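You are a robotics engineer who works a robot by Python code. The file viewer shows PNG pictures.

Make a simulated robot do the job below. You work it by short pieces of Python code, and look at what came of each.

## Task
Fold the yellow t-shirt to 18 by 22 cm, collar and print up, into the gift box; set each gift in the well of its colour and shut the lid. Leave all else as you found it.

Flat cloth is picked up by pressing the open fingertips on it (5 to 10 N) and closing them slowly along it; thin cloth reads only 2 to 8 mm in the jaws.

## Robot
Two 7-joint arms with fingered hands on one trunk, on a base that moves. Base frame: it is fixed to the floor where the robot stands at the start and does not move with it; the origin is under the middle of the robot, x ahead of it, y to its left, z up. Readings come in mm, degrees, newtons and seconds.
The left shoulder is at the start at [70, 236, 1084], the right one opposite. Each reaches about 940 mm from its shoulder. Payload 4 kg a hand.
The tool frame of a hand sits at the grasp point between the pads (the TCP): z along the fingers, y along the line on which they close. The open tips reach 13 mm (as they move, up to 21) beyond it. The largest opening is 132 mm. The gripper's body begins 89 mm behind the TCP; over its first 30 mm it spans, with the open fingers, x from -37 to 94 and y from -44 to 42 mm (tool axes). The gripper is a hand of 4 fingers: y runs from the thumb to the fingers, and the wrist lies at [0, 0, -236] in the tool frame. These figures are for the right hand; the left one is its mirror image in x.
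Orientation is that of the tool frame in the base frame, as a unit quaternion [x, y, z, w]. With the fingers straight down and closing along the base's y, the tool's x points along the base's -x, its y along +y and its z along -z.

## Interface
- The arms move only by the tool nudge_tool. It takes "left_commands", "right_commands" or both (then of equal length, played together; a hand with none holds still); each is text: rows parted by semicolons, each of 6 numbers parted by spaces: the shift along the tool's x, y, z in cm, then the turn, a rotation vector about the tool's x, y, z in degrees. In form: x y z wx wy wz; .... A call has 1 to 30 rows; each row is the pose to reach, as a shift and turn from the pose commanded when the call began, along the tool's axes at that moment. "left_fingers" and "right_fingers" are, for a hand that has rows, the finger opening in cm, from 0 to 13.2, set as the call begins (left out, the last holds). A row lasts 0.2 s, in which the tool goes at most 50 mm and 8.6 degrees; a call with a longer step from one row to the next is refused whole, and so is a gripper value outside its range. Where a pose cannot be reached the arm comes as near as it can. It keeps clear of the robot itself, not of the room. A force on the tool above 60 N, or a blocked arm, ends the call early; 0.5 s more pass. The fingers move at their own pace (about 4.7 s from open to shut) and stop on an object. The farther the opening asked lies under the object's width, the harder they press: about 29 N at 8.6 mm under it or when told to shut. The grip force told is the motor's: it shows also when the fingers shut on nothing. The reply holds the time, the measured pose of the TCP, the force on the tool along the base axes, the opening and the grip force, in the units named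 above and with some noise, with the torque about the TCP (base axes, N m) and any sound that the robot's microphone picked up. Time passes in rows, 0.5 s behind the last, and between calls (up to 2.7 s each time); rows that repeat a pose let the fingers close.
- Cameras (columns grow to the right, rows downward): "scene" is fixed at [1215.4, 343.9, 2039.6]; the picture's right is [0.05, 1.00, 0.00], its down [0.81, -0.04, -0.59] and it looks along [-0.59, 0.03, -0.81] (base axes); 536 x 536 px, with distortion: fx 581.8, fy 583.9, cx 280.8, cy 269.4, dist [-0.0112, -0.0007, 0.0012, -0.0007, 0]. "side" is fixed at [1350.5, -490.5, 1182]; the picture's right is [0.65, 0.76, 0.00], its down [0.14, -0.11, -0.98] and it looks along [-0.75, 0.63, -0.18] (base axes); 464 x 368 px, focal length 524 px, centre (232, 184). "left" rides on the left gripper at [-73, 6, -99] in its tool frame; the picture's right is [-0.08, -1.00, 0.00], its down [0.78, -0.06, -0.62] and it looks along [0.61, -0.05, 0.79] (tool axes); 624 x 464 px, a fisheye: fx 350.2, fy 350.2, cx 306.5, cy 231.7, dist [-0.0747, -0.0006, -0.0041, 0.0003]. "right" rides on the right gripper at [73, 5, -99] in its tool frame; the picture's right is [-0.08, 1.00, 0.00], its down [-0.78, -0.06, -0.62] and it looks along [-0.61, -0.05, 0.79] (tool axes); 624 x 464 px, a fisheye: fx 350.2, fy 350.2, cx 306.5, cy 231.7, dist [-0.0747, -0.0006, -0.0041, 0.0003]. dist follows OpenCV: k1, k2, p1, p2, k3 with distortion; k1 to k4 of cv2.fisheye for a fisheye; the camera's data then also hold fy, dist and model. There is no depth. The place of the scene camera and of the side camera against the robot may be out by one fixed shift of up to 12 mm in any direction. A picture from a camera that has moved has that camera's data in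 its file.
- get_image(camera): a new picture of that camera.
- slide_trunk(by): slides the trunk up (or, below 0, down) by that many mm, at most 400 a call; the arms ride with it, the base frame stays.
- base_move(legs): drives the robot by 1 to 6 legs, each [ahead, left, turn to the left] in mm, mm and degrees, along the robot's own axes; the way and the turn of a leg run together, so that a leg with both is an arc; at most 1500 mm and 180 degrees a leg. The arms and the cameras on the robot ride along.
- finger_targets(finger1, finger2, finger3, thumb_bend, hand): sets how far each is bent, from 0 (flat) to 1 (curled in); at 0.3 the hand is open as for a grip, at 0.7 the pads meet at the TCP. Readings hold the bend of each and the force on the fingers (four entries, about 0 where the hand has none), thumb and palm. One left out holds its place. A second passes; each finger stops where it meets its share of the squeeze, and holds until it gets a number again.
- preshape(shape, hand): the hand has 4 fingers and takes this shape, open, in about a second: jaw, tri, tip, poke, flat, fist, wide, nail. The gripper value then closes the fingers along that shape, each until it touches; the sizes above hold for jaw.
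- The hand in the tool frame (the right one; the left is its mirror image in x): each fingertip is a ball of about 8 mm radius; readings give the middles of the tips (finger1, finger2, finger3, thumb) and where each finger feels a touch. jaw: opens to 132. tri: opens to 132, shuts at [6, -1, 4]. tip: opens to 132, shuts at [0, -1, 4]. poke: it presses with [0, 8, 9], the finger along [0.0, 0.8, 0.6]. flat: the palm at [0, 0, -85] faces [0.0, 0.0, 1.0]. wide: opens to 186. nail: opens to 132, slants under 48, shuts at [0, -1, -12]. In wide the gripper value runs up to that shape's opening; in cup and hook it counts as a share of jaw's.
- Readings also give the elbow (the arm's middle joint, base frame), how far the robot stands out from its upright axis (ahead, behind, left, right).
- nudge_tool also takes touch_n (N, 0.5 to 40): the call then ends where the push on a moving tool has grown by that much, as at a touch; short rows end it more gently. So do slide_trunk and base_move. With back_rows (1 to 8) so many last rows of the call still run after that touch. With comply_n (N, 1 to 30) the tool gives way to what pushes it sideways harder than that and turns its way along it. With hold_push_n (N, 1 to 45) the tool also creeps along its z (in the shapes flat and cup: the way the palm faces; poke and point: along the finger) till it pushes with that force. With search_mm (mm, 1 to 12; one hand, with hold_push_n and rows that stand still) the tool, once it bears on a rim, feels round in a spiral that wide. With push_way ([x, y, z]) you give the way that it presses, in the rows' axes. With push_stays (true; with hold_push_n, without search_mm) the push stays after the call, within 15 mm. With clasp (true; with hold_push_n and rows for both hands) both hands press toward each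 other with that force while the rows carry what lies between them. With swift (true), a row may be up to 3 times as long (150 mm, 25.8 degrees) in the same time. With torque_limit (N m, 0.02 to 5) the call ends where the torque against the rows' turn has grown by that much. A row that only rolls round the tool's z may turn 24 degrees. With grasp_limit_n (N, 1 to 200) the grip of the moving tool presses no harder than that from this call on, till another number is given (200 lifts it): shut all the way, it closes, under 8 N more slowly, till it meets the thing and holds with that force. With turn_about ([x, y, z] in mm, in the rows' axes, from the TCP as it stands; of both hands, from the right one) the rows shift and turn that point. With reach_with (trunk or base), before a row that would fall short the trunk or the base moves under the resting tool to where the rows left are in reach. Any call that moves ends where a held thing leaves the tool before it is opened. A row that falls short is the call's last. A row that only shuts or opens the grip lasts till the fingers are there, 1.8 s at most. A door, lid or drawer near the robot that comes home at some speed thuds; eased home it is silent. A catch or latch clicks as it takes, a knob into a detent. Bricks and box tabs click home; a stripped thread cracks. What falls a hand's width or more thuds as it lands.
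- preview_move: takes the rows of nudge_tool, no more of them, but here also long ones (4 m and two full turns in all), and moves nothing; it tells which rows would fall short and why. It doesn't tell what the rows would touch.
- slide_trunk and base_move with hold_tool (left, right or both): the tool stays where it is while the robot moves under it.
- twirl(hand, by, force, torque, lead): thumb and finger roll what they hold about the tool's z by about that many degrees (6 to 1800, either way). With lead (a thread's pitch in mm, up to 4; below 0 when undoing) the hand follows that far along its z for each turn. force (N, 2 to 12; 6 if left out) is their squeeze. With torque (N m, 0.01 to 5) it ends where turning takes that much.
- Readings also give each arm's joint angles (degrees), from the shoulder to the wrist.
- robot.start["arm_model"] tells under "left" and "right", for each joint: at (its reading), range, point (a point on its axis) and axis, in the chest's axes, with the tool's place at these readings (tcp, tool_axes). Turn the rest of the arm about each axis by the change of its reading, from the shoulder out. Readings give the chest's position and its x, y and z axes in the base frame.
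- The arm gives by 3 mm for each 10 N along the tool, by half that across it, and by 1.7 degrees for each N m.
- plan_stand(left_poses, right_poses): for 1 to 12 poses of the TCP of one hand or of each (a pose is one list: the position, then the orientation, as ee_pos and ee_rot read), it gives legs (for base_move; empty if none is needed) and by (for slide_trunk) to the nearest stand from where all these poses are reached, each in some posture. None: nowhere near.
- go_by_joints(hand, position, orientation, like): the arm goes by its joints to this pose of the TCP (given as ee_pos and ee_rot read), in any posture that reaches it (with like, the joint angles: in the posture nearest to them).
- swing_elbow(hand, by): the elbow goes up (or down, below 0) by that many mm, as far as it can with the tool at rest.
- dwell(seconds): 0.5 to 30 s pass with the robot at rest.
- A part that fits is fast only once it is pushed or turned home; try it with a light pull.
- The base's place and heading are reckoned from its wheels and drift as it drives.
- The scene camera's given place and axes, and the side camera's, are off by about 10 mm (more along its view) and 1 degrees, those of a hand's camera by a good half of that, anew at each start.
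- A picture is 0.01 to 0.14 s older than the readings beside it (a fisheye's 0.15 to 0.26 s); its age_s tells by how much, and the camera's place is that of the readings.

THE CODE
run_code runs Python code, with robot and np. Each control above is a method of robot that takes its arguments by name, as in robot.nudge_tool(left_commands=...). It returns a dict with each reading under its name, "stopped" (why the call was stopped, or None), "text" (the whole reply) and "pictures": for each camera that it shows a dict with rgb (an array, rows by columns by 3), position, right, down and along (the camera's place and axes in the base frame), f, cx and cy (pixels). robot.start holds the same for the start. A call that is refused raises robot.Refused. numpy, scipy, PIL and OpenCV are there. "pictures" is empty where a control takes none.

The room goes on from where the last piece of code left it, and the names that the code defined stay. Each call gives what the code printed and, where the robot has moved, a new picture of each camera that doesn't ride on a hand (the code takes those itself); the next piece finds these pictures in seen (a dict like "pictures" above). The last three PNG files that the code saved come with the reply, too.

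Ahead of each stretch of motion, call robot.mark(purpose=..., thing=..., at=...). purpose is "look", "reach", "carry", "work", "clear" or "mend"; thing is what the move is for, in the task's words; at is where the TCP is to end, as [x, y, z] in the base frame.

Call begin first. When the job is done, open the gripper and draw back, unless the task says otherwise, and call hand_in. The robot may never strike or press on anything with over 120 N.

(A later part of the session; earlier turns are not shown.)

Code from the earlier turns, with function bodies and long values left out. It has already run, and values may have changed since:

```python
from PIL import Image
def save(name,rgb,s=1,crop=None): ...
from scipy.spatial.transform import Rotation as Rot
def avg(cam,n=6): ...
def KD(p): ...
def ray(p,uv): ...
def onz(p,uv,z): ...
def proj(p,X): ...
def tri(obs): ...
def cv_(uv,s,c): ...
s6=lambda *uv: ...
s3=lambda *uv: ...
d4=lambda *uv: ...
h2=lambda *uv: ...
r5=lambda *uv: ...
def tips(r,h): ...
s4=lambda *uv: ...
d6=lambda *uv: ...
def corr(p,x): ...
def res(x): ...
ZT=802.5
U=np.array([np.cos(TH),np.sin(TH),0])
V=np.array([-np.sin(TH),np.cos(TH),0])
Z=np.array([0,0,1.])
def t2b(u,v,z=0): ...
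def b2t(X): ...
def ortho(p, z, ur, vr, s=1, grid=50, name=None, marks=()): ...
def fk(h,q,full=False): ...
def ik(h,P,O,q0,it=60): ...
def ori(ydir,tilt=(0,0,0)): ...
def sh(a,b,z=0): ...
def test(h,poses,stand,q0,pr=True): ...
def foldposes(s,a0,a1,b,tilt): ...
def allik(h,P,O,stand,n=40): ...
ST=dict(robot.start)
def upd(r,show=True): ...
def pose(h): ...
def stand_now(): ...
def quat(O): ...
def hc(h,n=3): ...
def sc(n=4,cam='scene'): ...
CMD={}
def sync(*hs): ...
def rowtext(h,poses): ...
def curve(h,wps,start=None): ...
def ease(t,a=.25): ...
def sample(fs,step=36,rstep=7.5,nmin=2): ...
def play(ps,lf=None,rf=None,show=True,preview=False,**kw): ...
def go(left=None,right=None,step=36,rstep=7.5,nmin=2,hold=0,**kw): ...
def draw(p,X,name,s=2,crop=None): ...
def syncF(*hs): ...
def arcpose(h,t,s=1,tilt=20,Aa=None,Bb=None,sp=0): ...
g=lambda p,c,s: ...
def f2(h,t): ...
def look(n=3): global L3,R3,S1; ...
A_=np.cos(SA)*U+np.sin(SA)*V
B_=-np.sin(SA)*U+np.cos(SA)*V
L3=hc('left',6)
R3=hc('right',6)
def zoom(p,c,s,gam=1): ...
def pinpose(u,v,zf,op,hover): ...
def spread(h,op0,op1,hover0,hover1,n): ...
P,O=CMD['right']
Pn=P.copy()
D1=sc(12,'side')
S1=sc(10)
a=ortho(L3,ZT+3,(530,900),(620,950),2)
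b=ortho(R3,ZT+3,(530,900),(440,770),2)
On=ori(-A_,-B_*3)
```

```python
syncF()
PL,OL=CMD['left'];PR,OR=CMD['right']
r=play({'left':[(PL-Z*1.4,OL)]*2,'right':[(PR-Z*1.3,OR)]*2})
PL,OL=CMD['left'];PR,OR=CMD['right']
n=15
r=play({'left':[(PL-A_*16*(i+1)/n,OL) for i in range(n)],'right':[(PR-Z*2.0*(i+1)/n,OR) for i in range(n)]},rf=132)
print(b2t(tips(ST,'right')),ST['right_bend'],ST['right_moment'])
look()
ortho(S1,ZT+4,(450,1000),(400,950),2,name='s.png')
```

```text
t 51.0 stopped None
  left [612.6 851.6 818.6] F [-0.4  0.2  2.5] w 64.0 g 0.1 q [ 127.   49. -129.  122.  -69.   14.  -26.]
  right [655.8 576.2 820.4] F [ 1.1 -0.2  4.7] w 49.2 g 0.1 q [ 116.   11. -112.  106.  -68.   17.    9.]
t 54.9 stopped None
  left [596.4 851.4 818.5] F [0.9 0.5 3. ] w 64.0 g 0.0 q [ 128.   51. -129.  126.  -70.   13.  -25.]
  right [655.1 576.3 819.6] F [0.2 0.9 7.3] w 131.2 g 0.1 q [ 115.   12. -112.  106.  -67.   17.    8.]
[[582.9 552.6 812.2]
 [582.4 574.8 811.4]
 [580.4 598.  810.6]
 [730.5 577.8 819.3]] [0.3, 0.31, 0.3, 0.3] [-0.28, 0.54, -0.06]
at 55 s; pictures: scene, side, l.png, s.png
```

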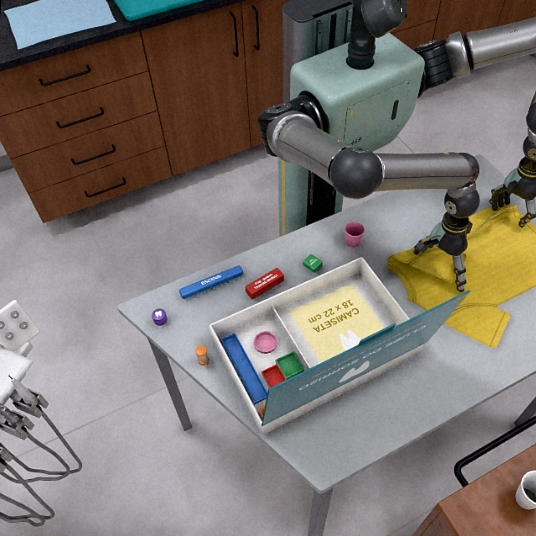

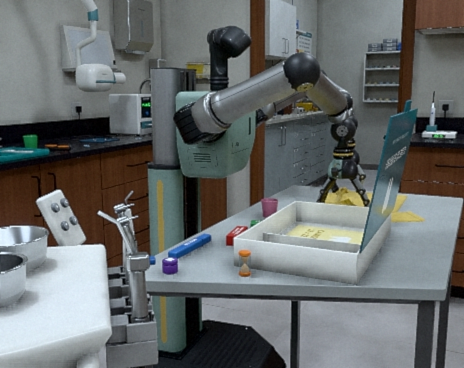

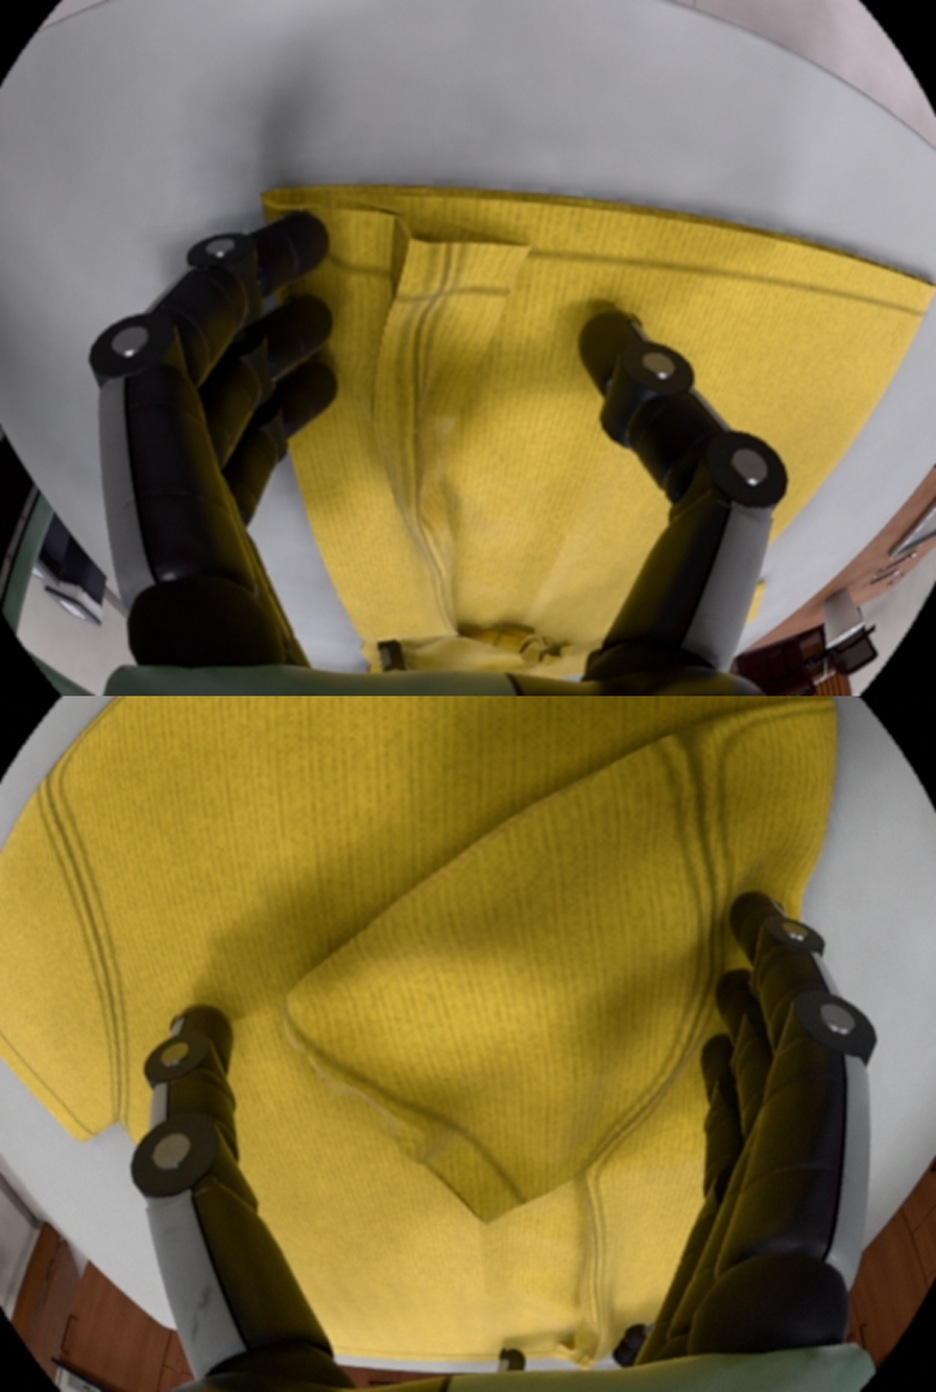

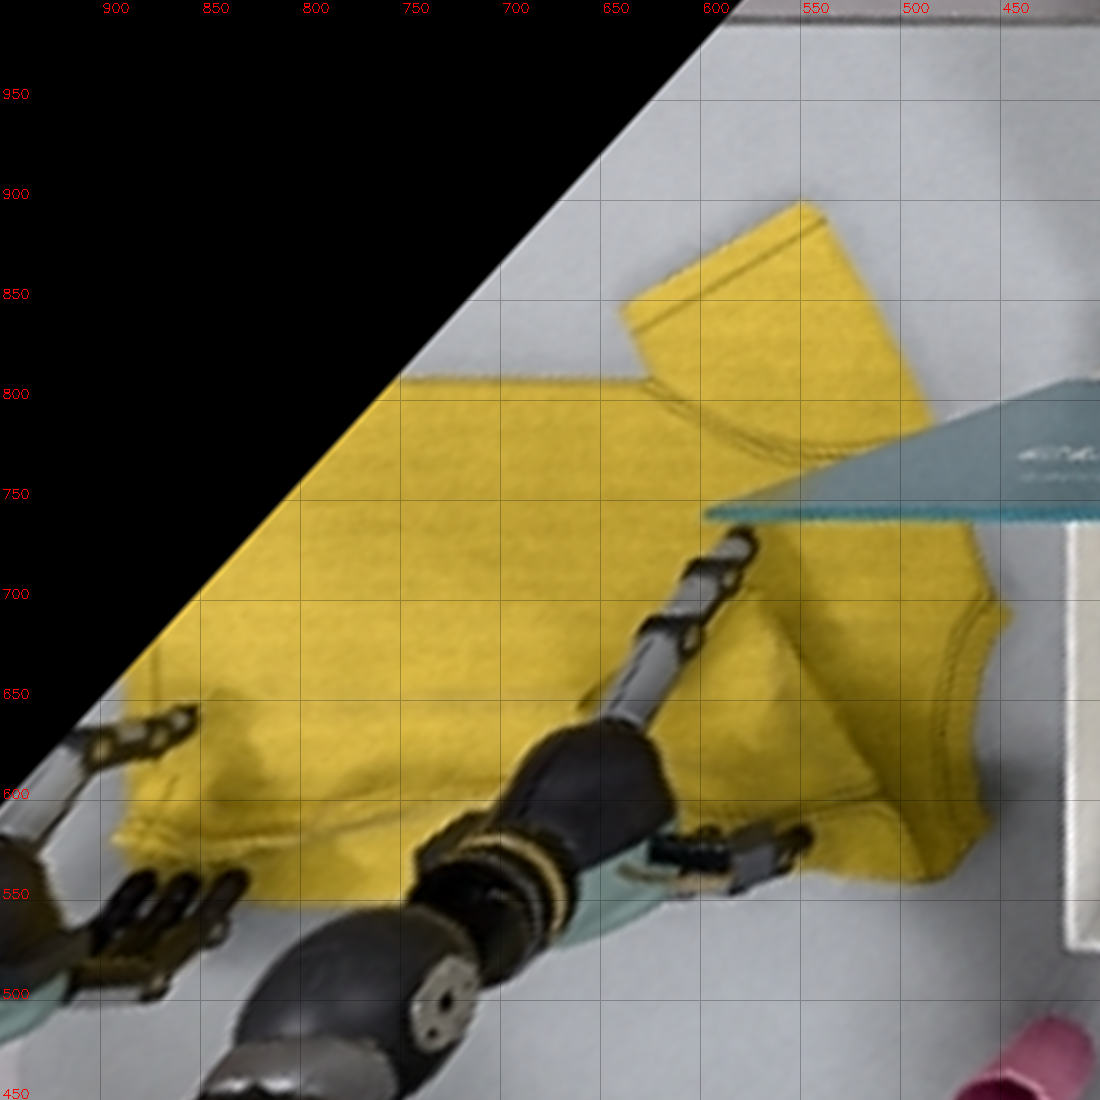

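```python
syncF()
SA=np.radians(-0.5); A_=np.cos(SA)*U+np.sin(SA)*V; B_=-np.sin(SA)*U+np.cos(SA)*V; O0=ori(-A_)
robot.mark(purpose='reach',thing='yellow t-shirt, far sleeve and hem corner',at=t2b(862,556,817).tolist())
r=go(left=[t2b(600,852,845),(t2b(690,858,868),O0),t2b(776,862,848)],right=[t2b(658,576,855),(t2b(760,566,880),O0),t2b(860,556,848)],lf=24,rf=24,nmin=18)
look()
ortho(S1,ZT+4,(450,1000),(400,950),2,name='s.png')
a=ortho(L3,ZT+2,(530,960),(620,950),2);b=ortho(R3,ZT+2,(530,960),(440,770),2)
Image.fromarray(np.hstack([a,b])).save('d.png')
```

```text
t 59.6 stopped None
  left [776.2 862.6 848.5] F [-0.   0.1 -0.1] w 24.8 g 0.0 q [ 120.   29. -131.   81.  -69.   30.  -48.]
  right [860.  556.8 849.6] F [ 0.5 -0.1 -0.3] w 23.6 g 0.0 q [ 112.   -5. -131.   50.  -69.   43.  -29.]
at 60 s; pictures: scene, side, l.png, s.png, d.png
```

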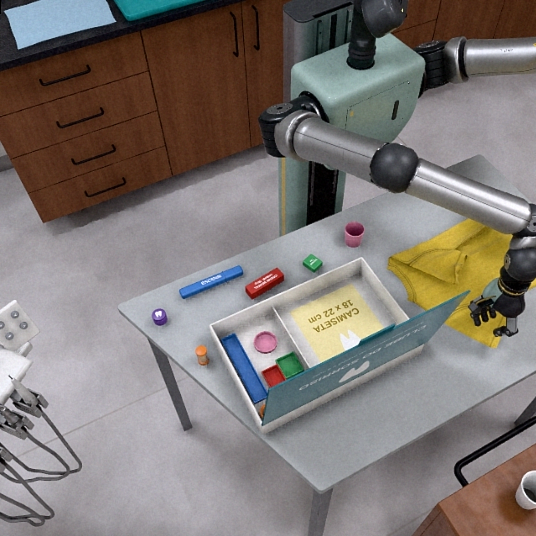

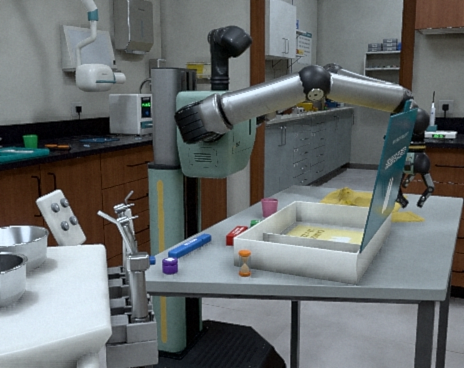

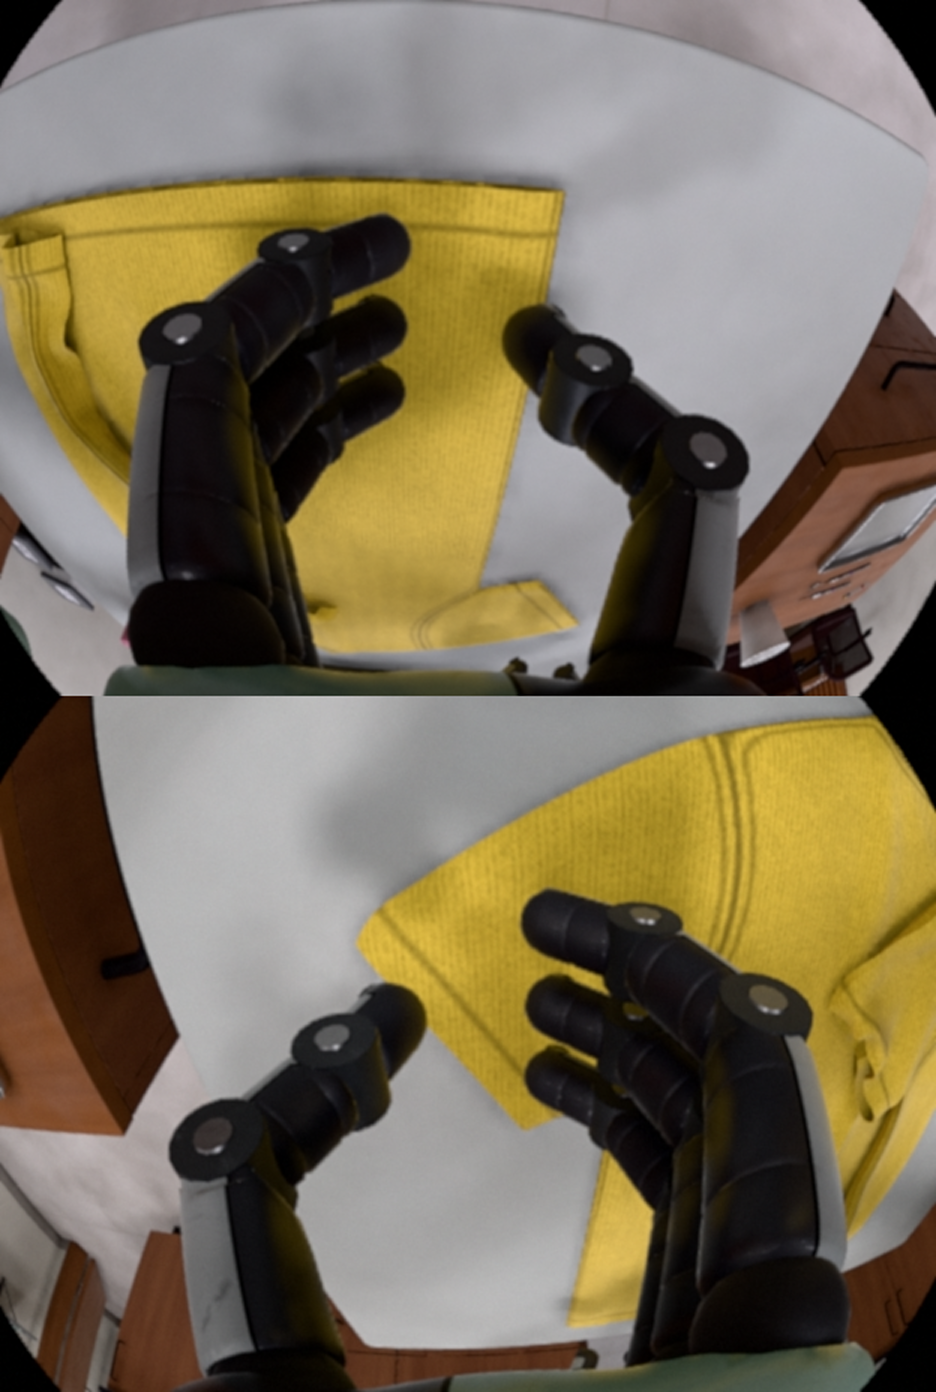

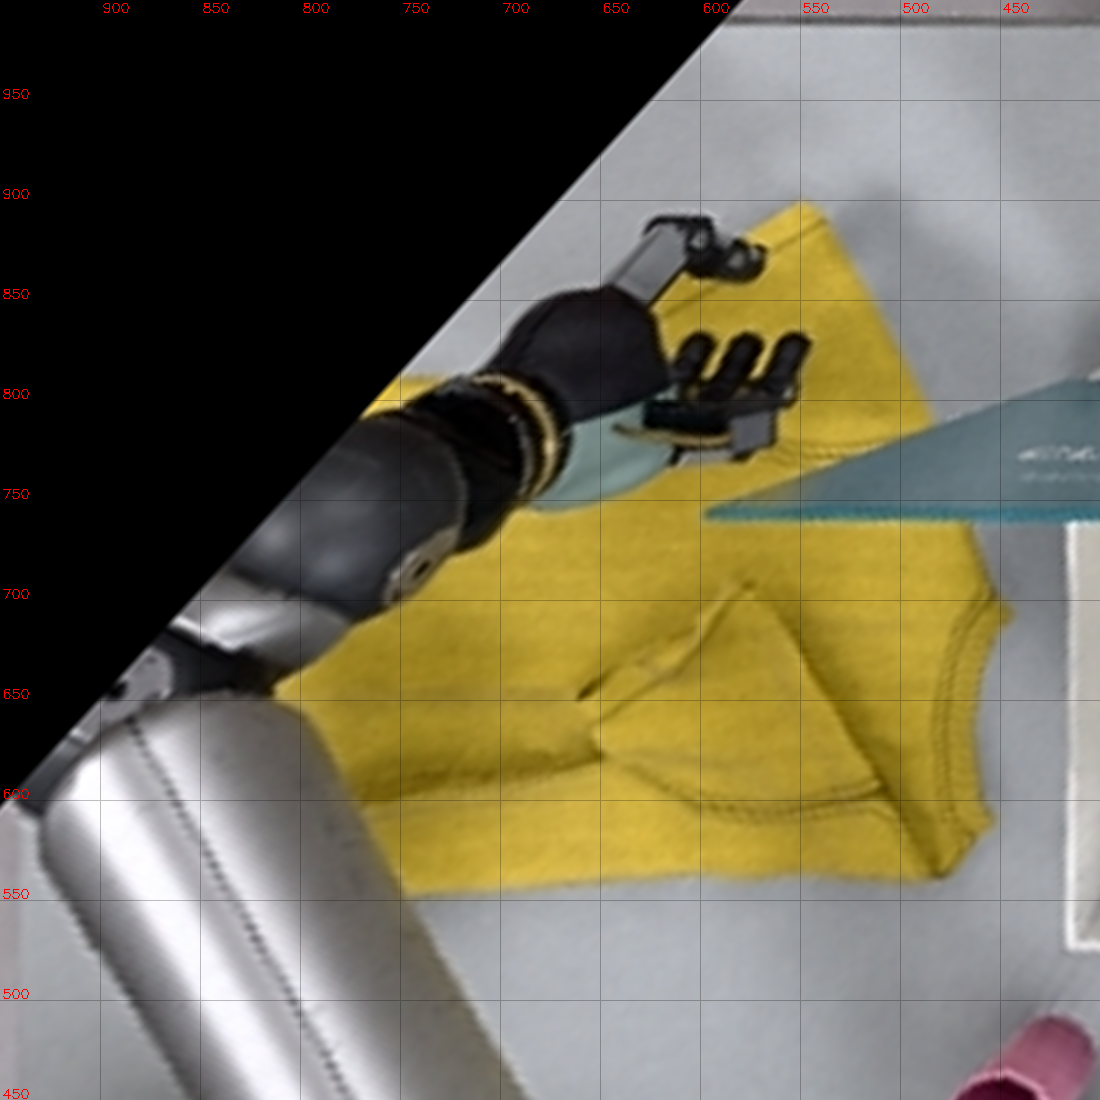

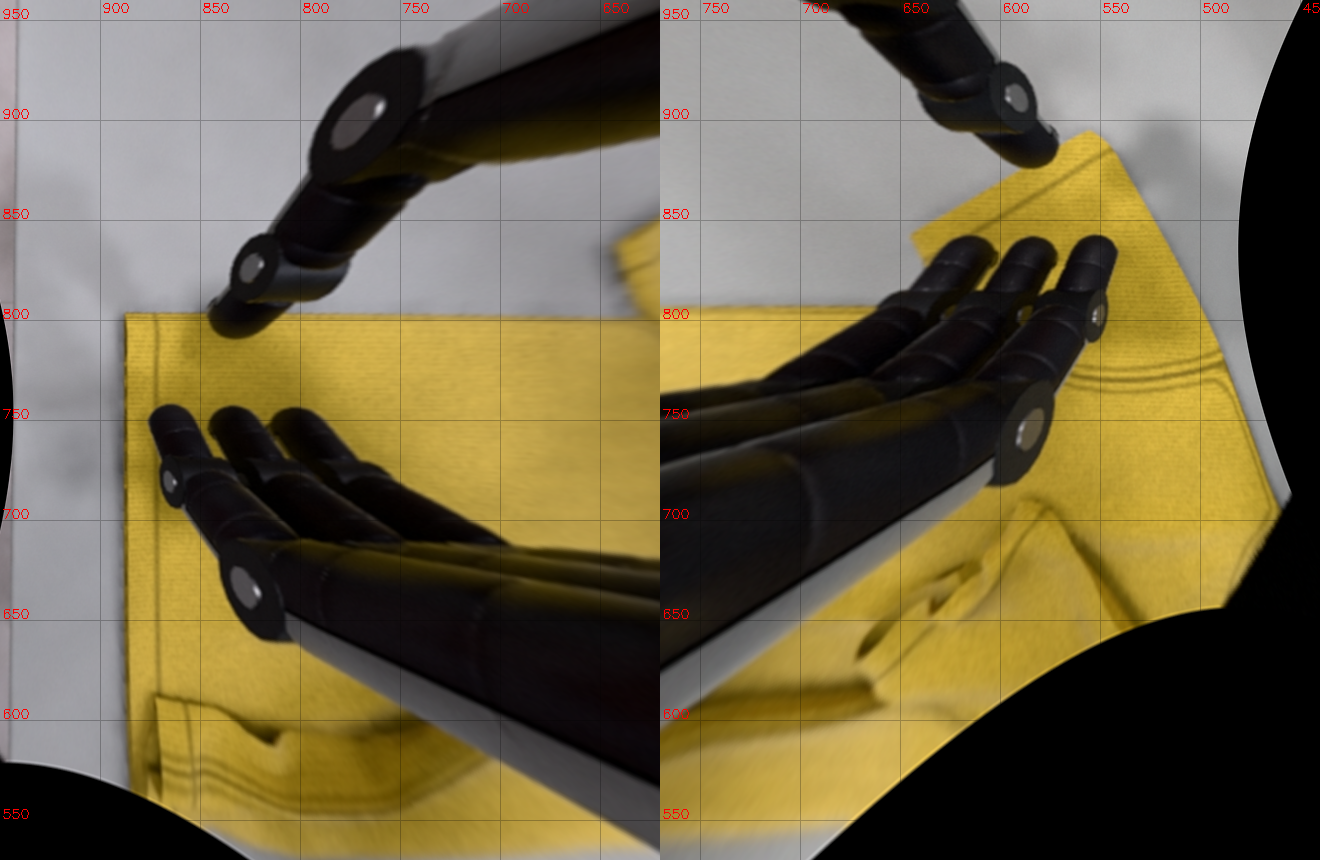

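```python
r=go(left=[(t2b(778.5,861,821),O0)],right=[(t2b(863.5,558,821),O0)],step=12,nmin=4)
r=play({h:[CMD[h]]*6 for h in('left','right')},hold_push_n=7); syncF()
robot.mark(purpose='work',thing='yellow t-shirt, pinch far side',at=CMD['right'][0].tolist())
r=play({h:[CMD[h]]*7 for h in('left','right')},lf=0,rf=0,hold_push_n=7,grasp_limit_n=12); syncF()
for h in('left','right'): print(ST[h+'_fingertips'],ST.get(h+'_touch'))
look()
ortho(S1,ZT+4,(450,1000),(400,950),2,name='s.png')
```

```text
t 60.8 stopped None
  left [778.7 861.1 821.2] F [0.1 0.  0. ] w 24.8 g 0.0 q [ 117.   29. -131.   80.  -67.   28.  -47.]
  right [863.5 557.4 823.2] F [ 0.3  0.1 -0.3] w 23.6 g 0.1 q [ 109.   -5. -132.   49.  -67.   41.  -28.]
t 62.5 stopped None
  left [778.8 860.8 816.4] F [-1.2  1.4  9.1] w 23.6 g 0.1 q [ 116.   28. -131.   80.  -67.   28.  -47.]
  right [863.5 557.7 813.4] F [-0.2 -0.7  7.4] w 23.6 g 0.1 q [ 108.   -6. -132.   48.  -67.   41.  -28.]
t 65.8 stopped None
  left [779.5 860.7 816.5] F [ 0.2 -0.4  7.4] w 0.0 g 12.0 q [ 116.   28. -131.   80.  -66.   27.  -47.]
  right [864.4 557.6 813.4] F [1.1 0.5 7.1] w 0.0 g 12.3 q [ 108.   -5. -132.   48.  -67.   41.  -28.]
[[-23.1, -0.5, 3.4], [0.3, 7.3, 6.2], [23.7, -4.1, 3.1], [-0.1, -8.8, 4.0]] None
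[[23.4, -4.7, 2.5], [-0.3, 7.4, 6.0], [-23.2, -1.0, 2.4], [-0.3, -4.0, 2.1]] [None, None, [-26.3, 27.2, 13.9], None]
at 66 s; pictures: scene, side, l.png, s.png
```

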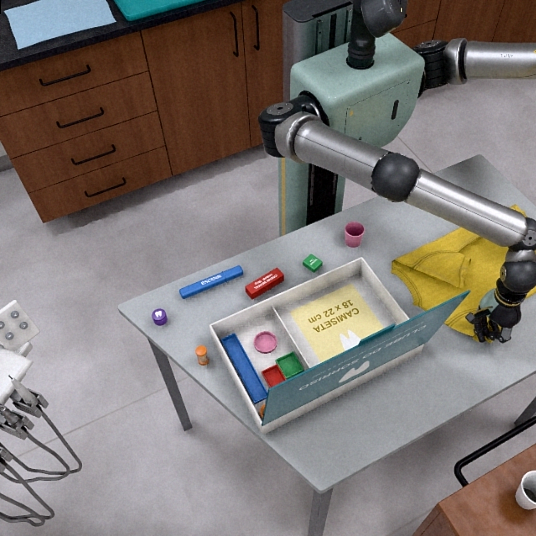

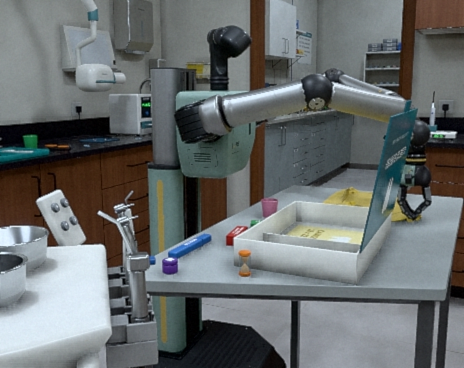

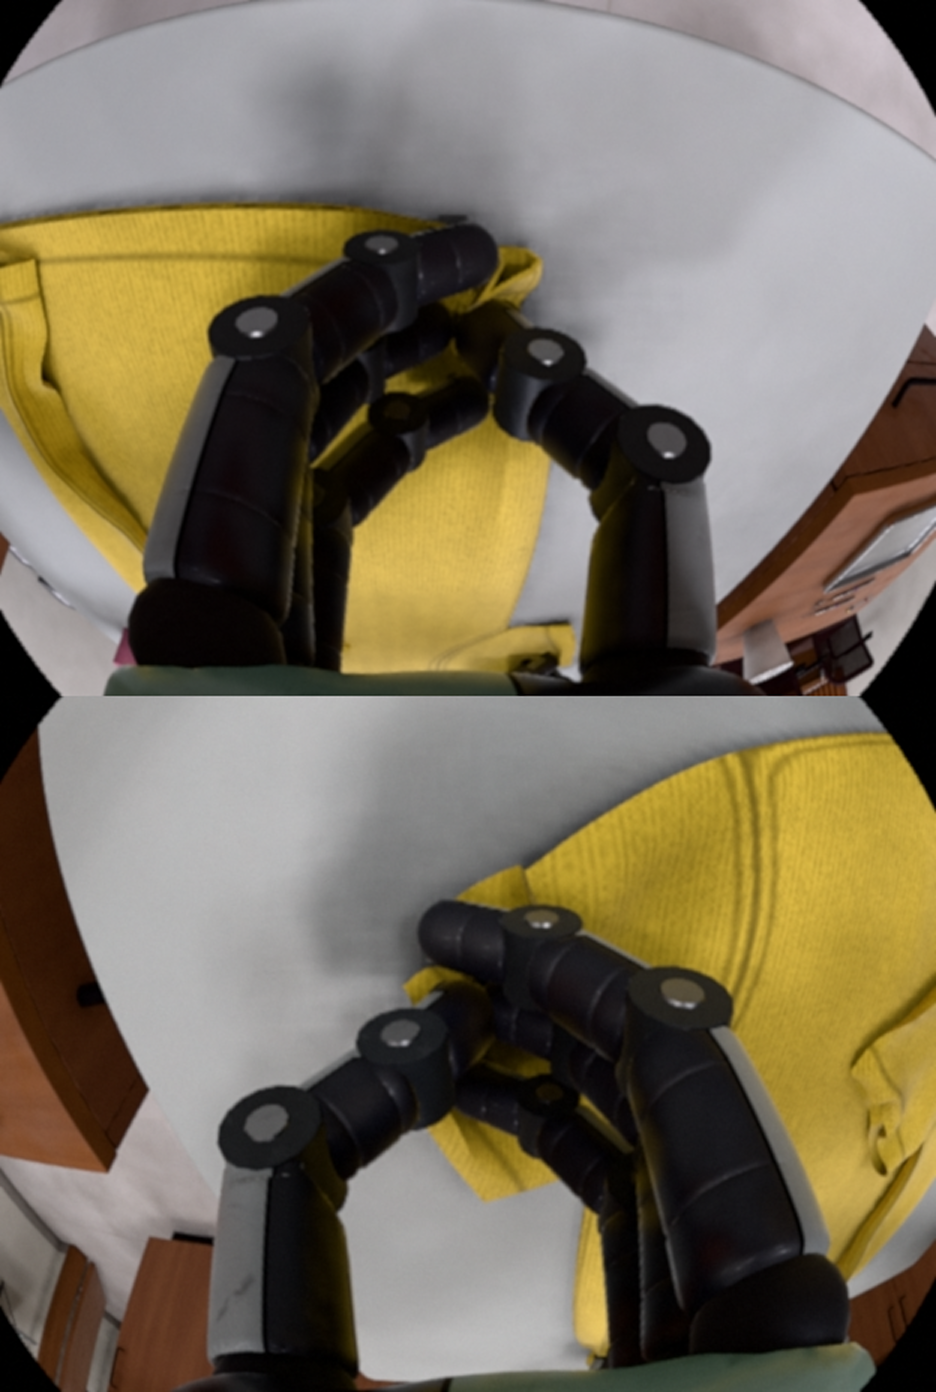

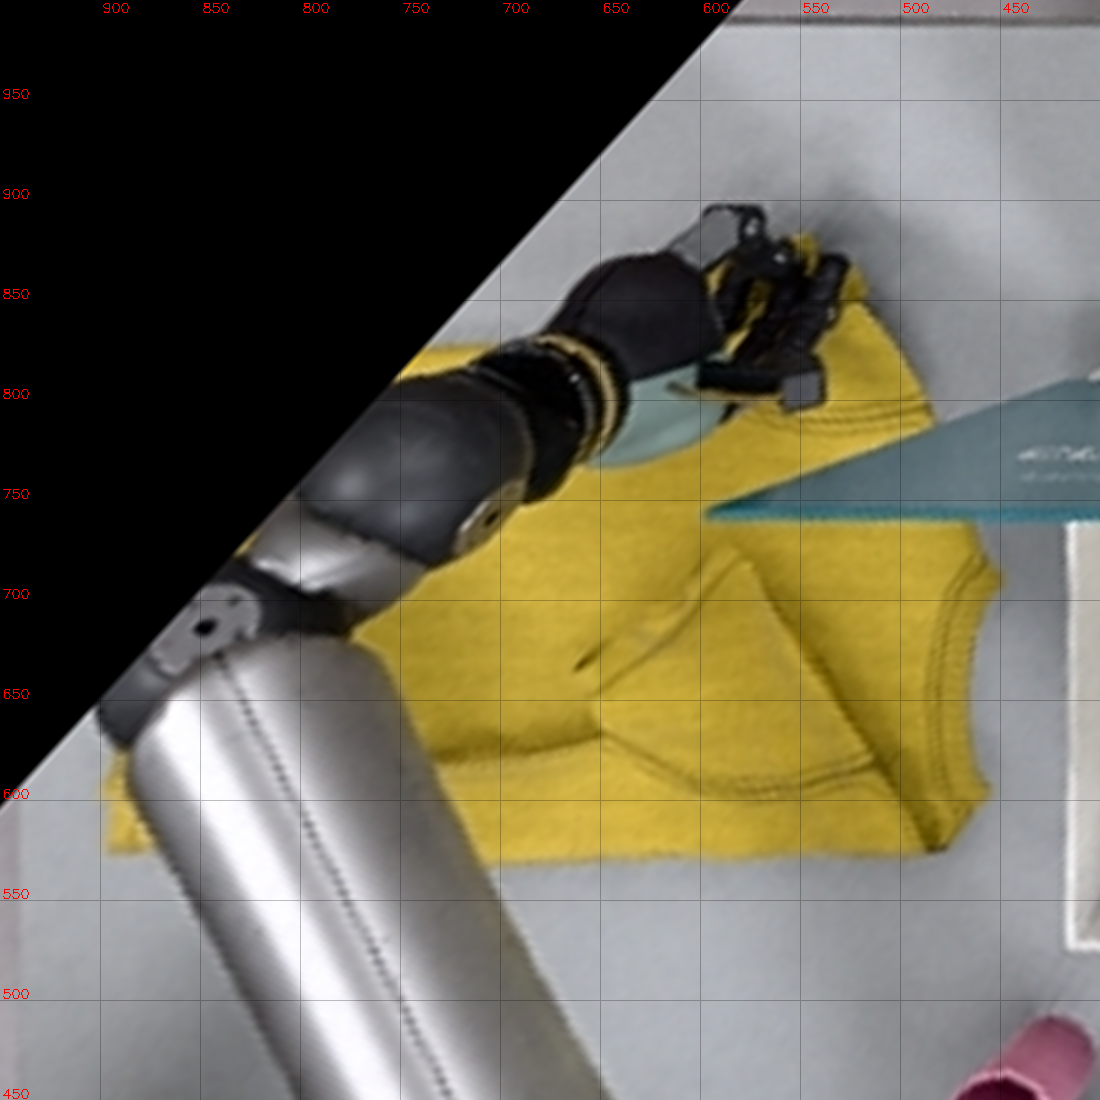

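```python
SA=0.; A_=U.copy(); B_=V.copy()
G0={h:pose(h)[0] for h in('left','right')}; GO={h:pose(h)[1] for h in G0}
END={'left':(t2b(705,863,ZT+27),42),'right':(t2b(634,559,ZT+30),100)}
def farp(h,t):
    E,H=END[h]; P=G0[h]+(E-G0[h])*t; zb=(G0[h][2] if t<.5 else E[2])
    P[2]=zb+(ZT+H-zb)*np.sin(np.pi*t)
    return P,Rot.from_rotvec(-V*np.radians(35*t)).as_matrix()@GO[h]
play(sample({h:(lambda t,h=h:farp(h,t)) for h in G0},step=20),preview=True)
robot.mark(purpose='work',thing='yellow t-shirt, fold far side in',at=END['right'][0].tolist())
r=play(sample({h:(lambda t,h=h:farp(h,.5*t)) for h in G0},step=20))
for h in('left','right'): print(ST[h+'_fingertips'])
look()
ortho(S1,ZT+4,(450,1000),(400,950),2,name='s.png')
```

```text
every row is in reach
left fingertips at the last pose, as now bent (base frame): [[266.0, 1102.0, 826.0], [271.0, 1079.0, 819.0], [288.0, 1061.0, 828.0], [283.0, 1084.0, 831.0]]
right fingertips at the last pose, as now bent (base frame): [[352.0, 755.0, 832.0], [335.0, 773.0, 822.0], [331.0, 796.0, 830.0], [342.0, 776.0, 832.0]]
t 69.3 stopped None
  left [741.7 861.9 843.2] F [ 0.   0.3 -0.2] w 0.0 g 2.7 q [ 122.   47. -123.  109.  -64.    3.  -37.]
  right [748.3 558.2 901.9] F [0.3 0.1 0.9] w 0.0 g 2.8 q [ 124.   13. -112.  102.  -71.   11.    3.]
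[[-22.9, 2.0, 3.6], [0.2, 8.1, 7.0], [22.9, 2.0, 4.0], [1.1, -6.4, 2.0]]
[[23.1, 1.6, 4.4], [-0.3, 7.4, 6.0], [-22.6, 2.5, 3.7], [0.9, -6.2, 2.9]]
at 69 s; pictures: scene, side, l.png, s.png
```

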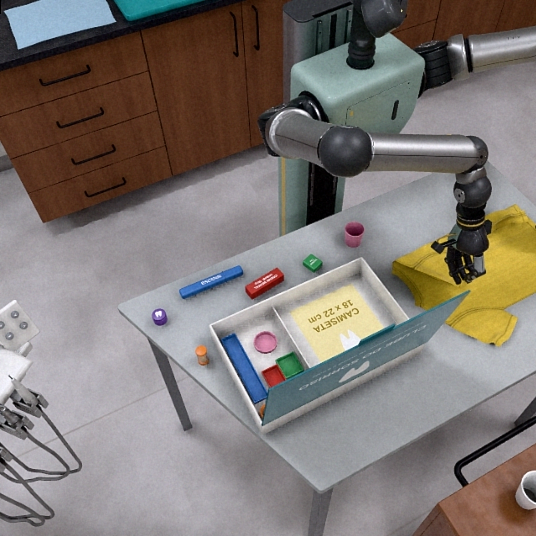

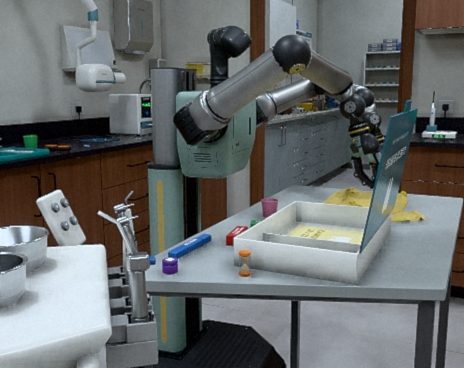

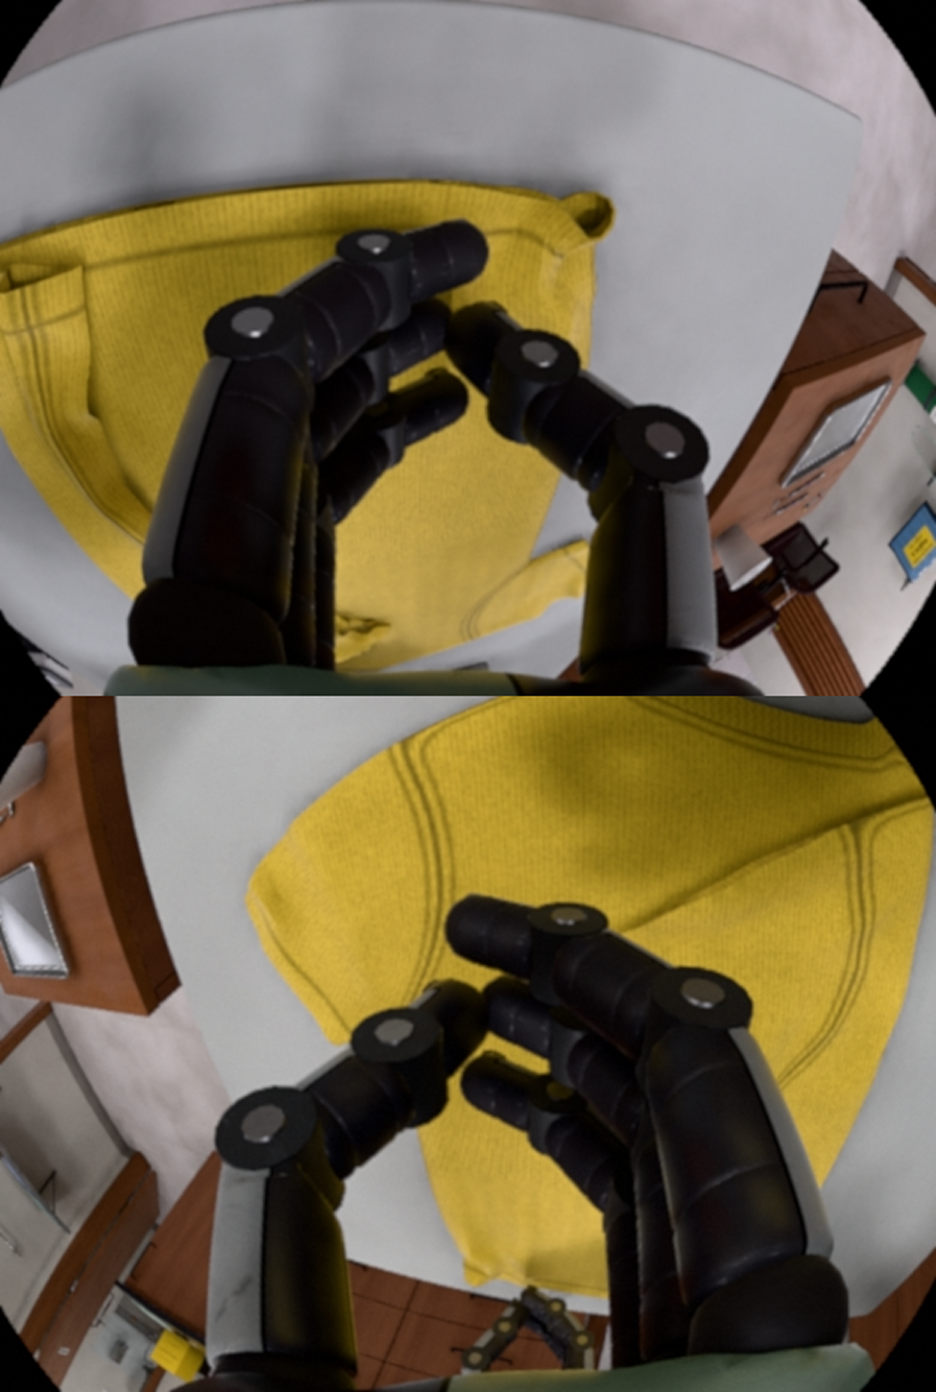

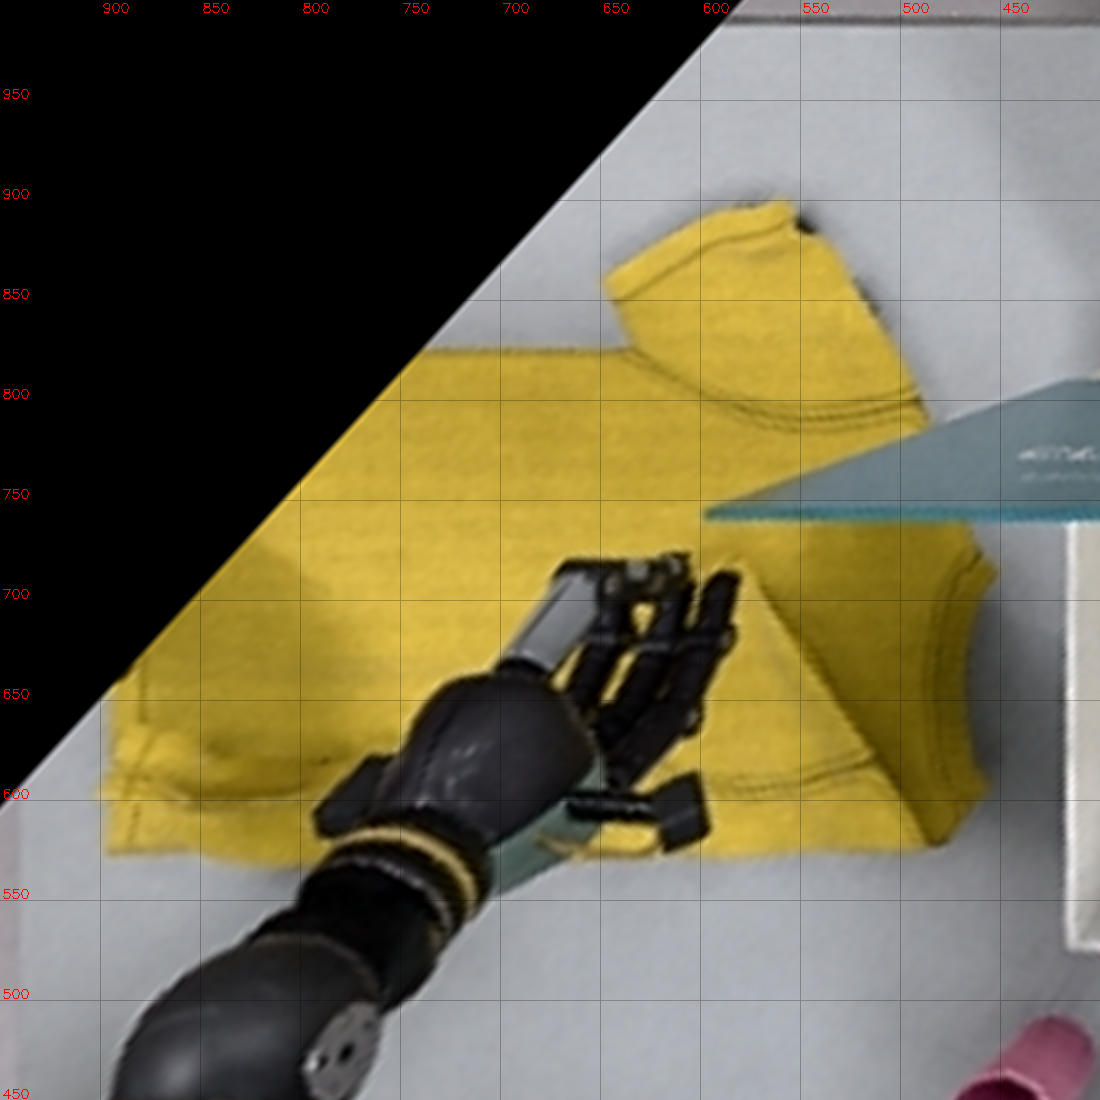

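```python
O0=ori(-U)
robot.mark(purpose='mend',thing='yellow t-shirt, grip far side anew',at=t2b(857,562,815).tolist())
r=go(left=[(t2b(784,862,842),O0)],right=[(t2b(830,561,875),ori(-U,-V*5)),(t2b(857,562,845),O0)],lf=38,rf=38,nmin=8,grasp_limit_n=200)
look()
a=ortho(L3,ZT+2,(680,930),(740,950),3,grid=25);b=ortho(R3,ZT+2,(680,930),(470,680),3,grid=25)
Image.fromarray(np.hstack([a,b])).save('d.png')
```

```text
t 71.9 stopped None
  left [783.6 862.4 840.4] F [ 0.  -0.2  0.2] w 37.6 g 0.0 q [ 116.   28. -126.   77.  -73.   27.  -50.]
  right [856.  562.5 843.9] F [-0.   0.1 -0.8] w 36.0 g 0.1 q [ 110.   -6. -129.   48.  -72.   42.  -32.]
at 72 s; pictures: scene, side, l.png, d.png
```

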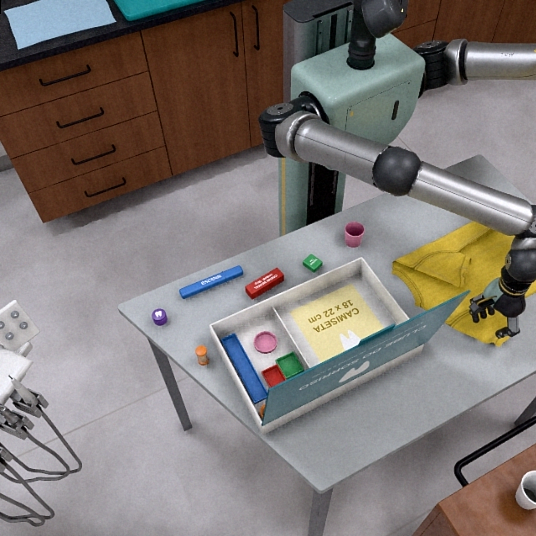

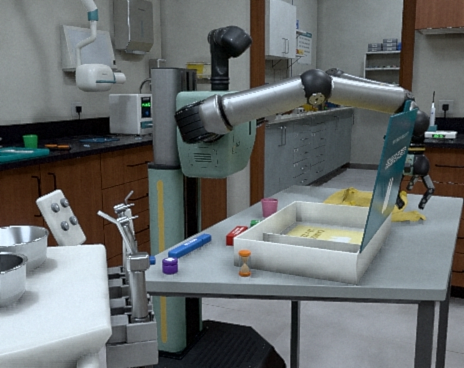

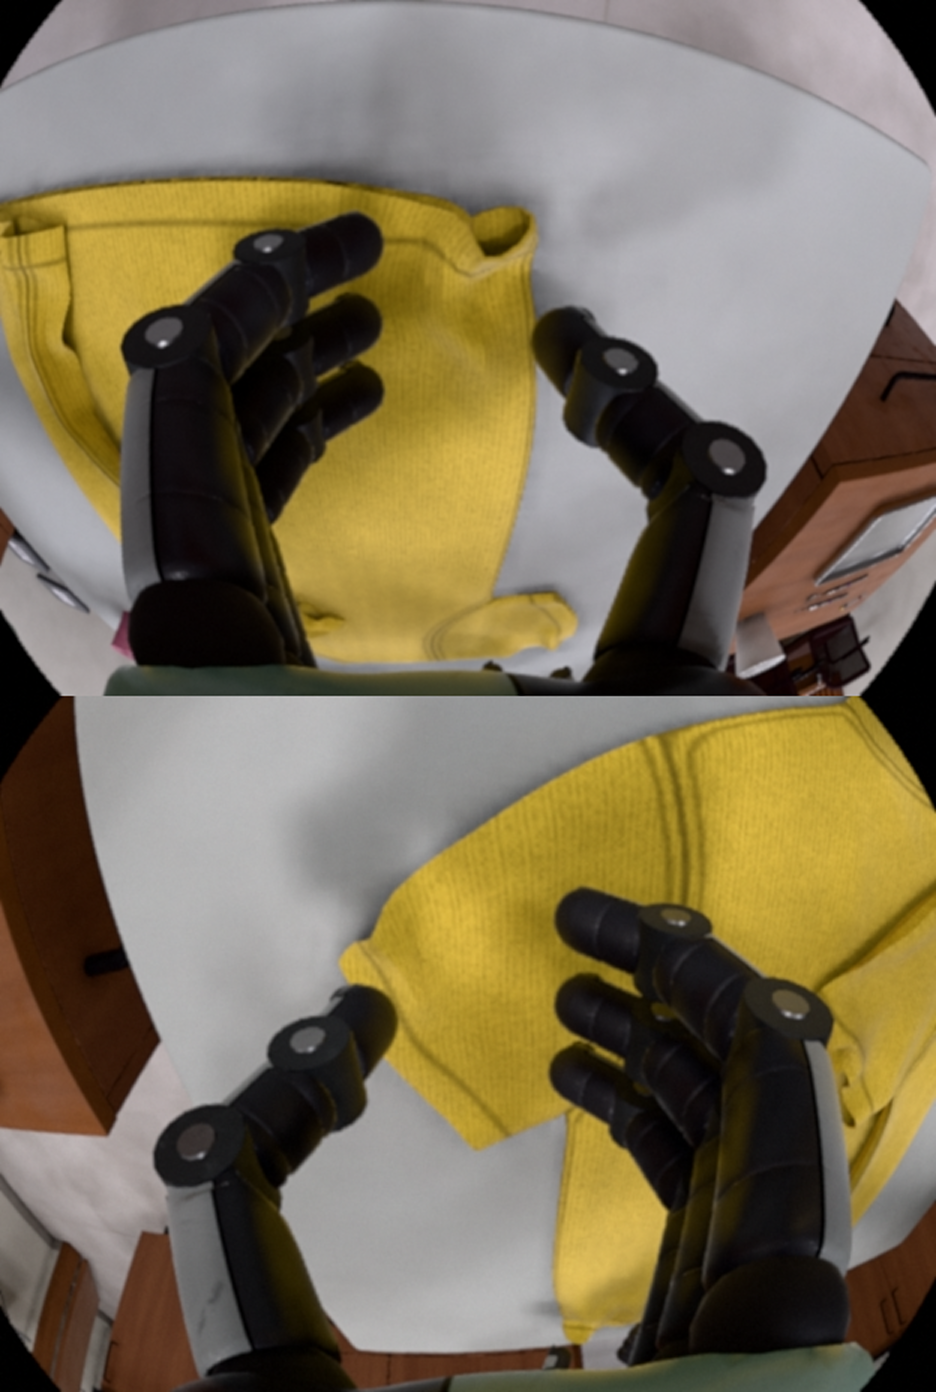

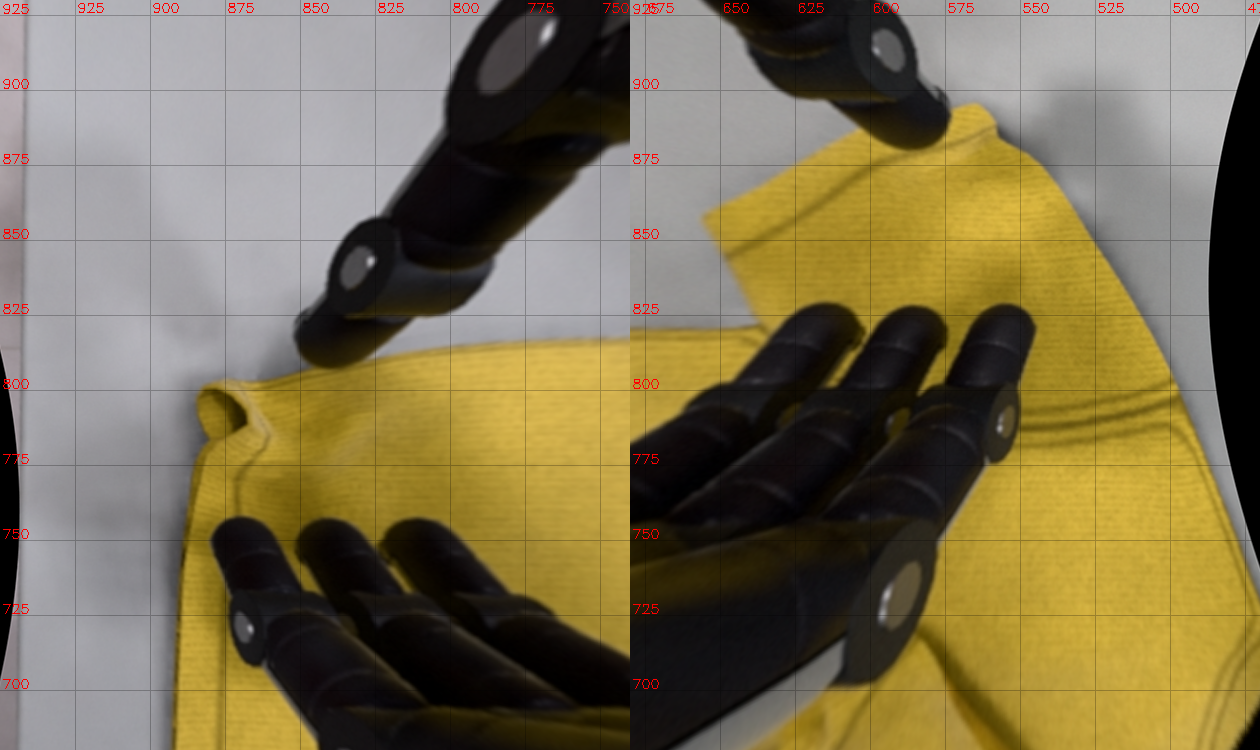

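```python
r=go(left=[(t2b(778,856,821),O0)],right=[(t2b(863,565,818),O0)],step=12,nmin=4,lf=27,rf=29)
r=play({h:[CMD[h]]*6 for h in('left','right')},hold_push_n=8); syncF()
robot.mark(purpose='work',thing='yellow t-shirt, pinch far side',at=CMD['right'][0].tolist())
r=play({h:[CMD[h]]*8 for h in('left','right')},lf=0,rf=0,hold_push_n=8); syncF()
for h in('left','right'): print(ST[h+'_fingertips'],r.get(h+'_touch'))
look()
ortho(S1,ZT+4,(450,1000),(400,950),2,name='s.png')
Image.fromarray(np.hstack([zoom(L3,(220,110,400,340),3.5,.6),zoom(R3,(230,110,410,340),3.5,.6)])).save('d.png')
```

```text
t 73.2 stopped None
  left [777.7 855.7 820. ] F [-0.1  0.  -0.2] w 27.2 g 0.1 q [ 114.   29. -125.   80.  -72.   25.  -48.]
  right [862.4 565.5 816.4] F [ 0.   0.3 -0.3] w 30.4 g 0.0 q [ 107.   -7. -131.   44.  -70.   42.  -32.]
t 74.6 stopped None
  left [777.3 856.2 816.3] F [-0.3  0.6  9. ] w 26.4 g 0.1 q [ 114.   29. -126.   79.  -71.   24.  -48.]
  right [862.1 565.6 813.2] F [-0.1  0.   8.9] w 29.2 g 0.1 q [ 106.   -7. -131.   44.  -70.   42.  -32.]
t 78.3 stopped None
  left [777.8 855.5 816. ] F [ 1.5 -0.6  7.3] w 0.0 g 28.6 q [ 114.   29. -125.   79.  -71.   24.  -48.]
  right [863.2 565.3 814.1] F [2.1 0.5 8.7] w 0.0 g 29.4 q [ 106.   -7. -131.   44.  -70.   42.  -32.]
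[[-23.6, -9.9, -2.6], [-0.1, 12.9, 5.4], [23.3, -6.9, -0.1], [-0.4, -5.4, 2.0]] None
[[22.6, -11.0, -1.4], [0.3, 13.3, 5.5], [-23.4, -9.7, -0.8], [0.3, -3.8, 1.4]] None
at 78 s; pictures: scene, side, l.png, s.png, d.png
```

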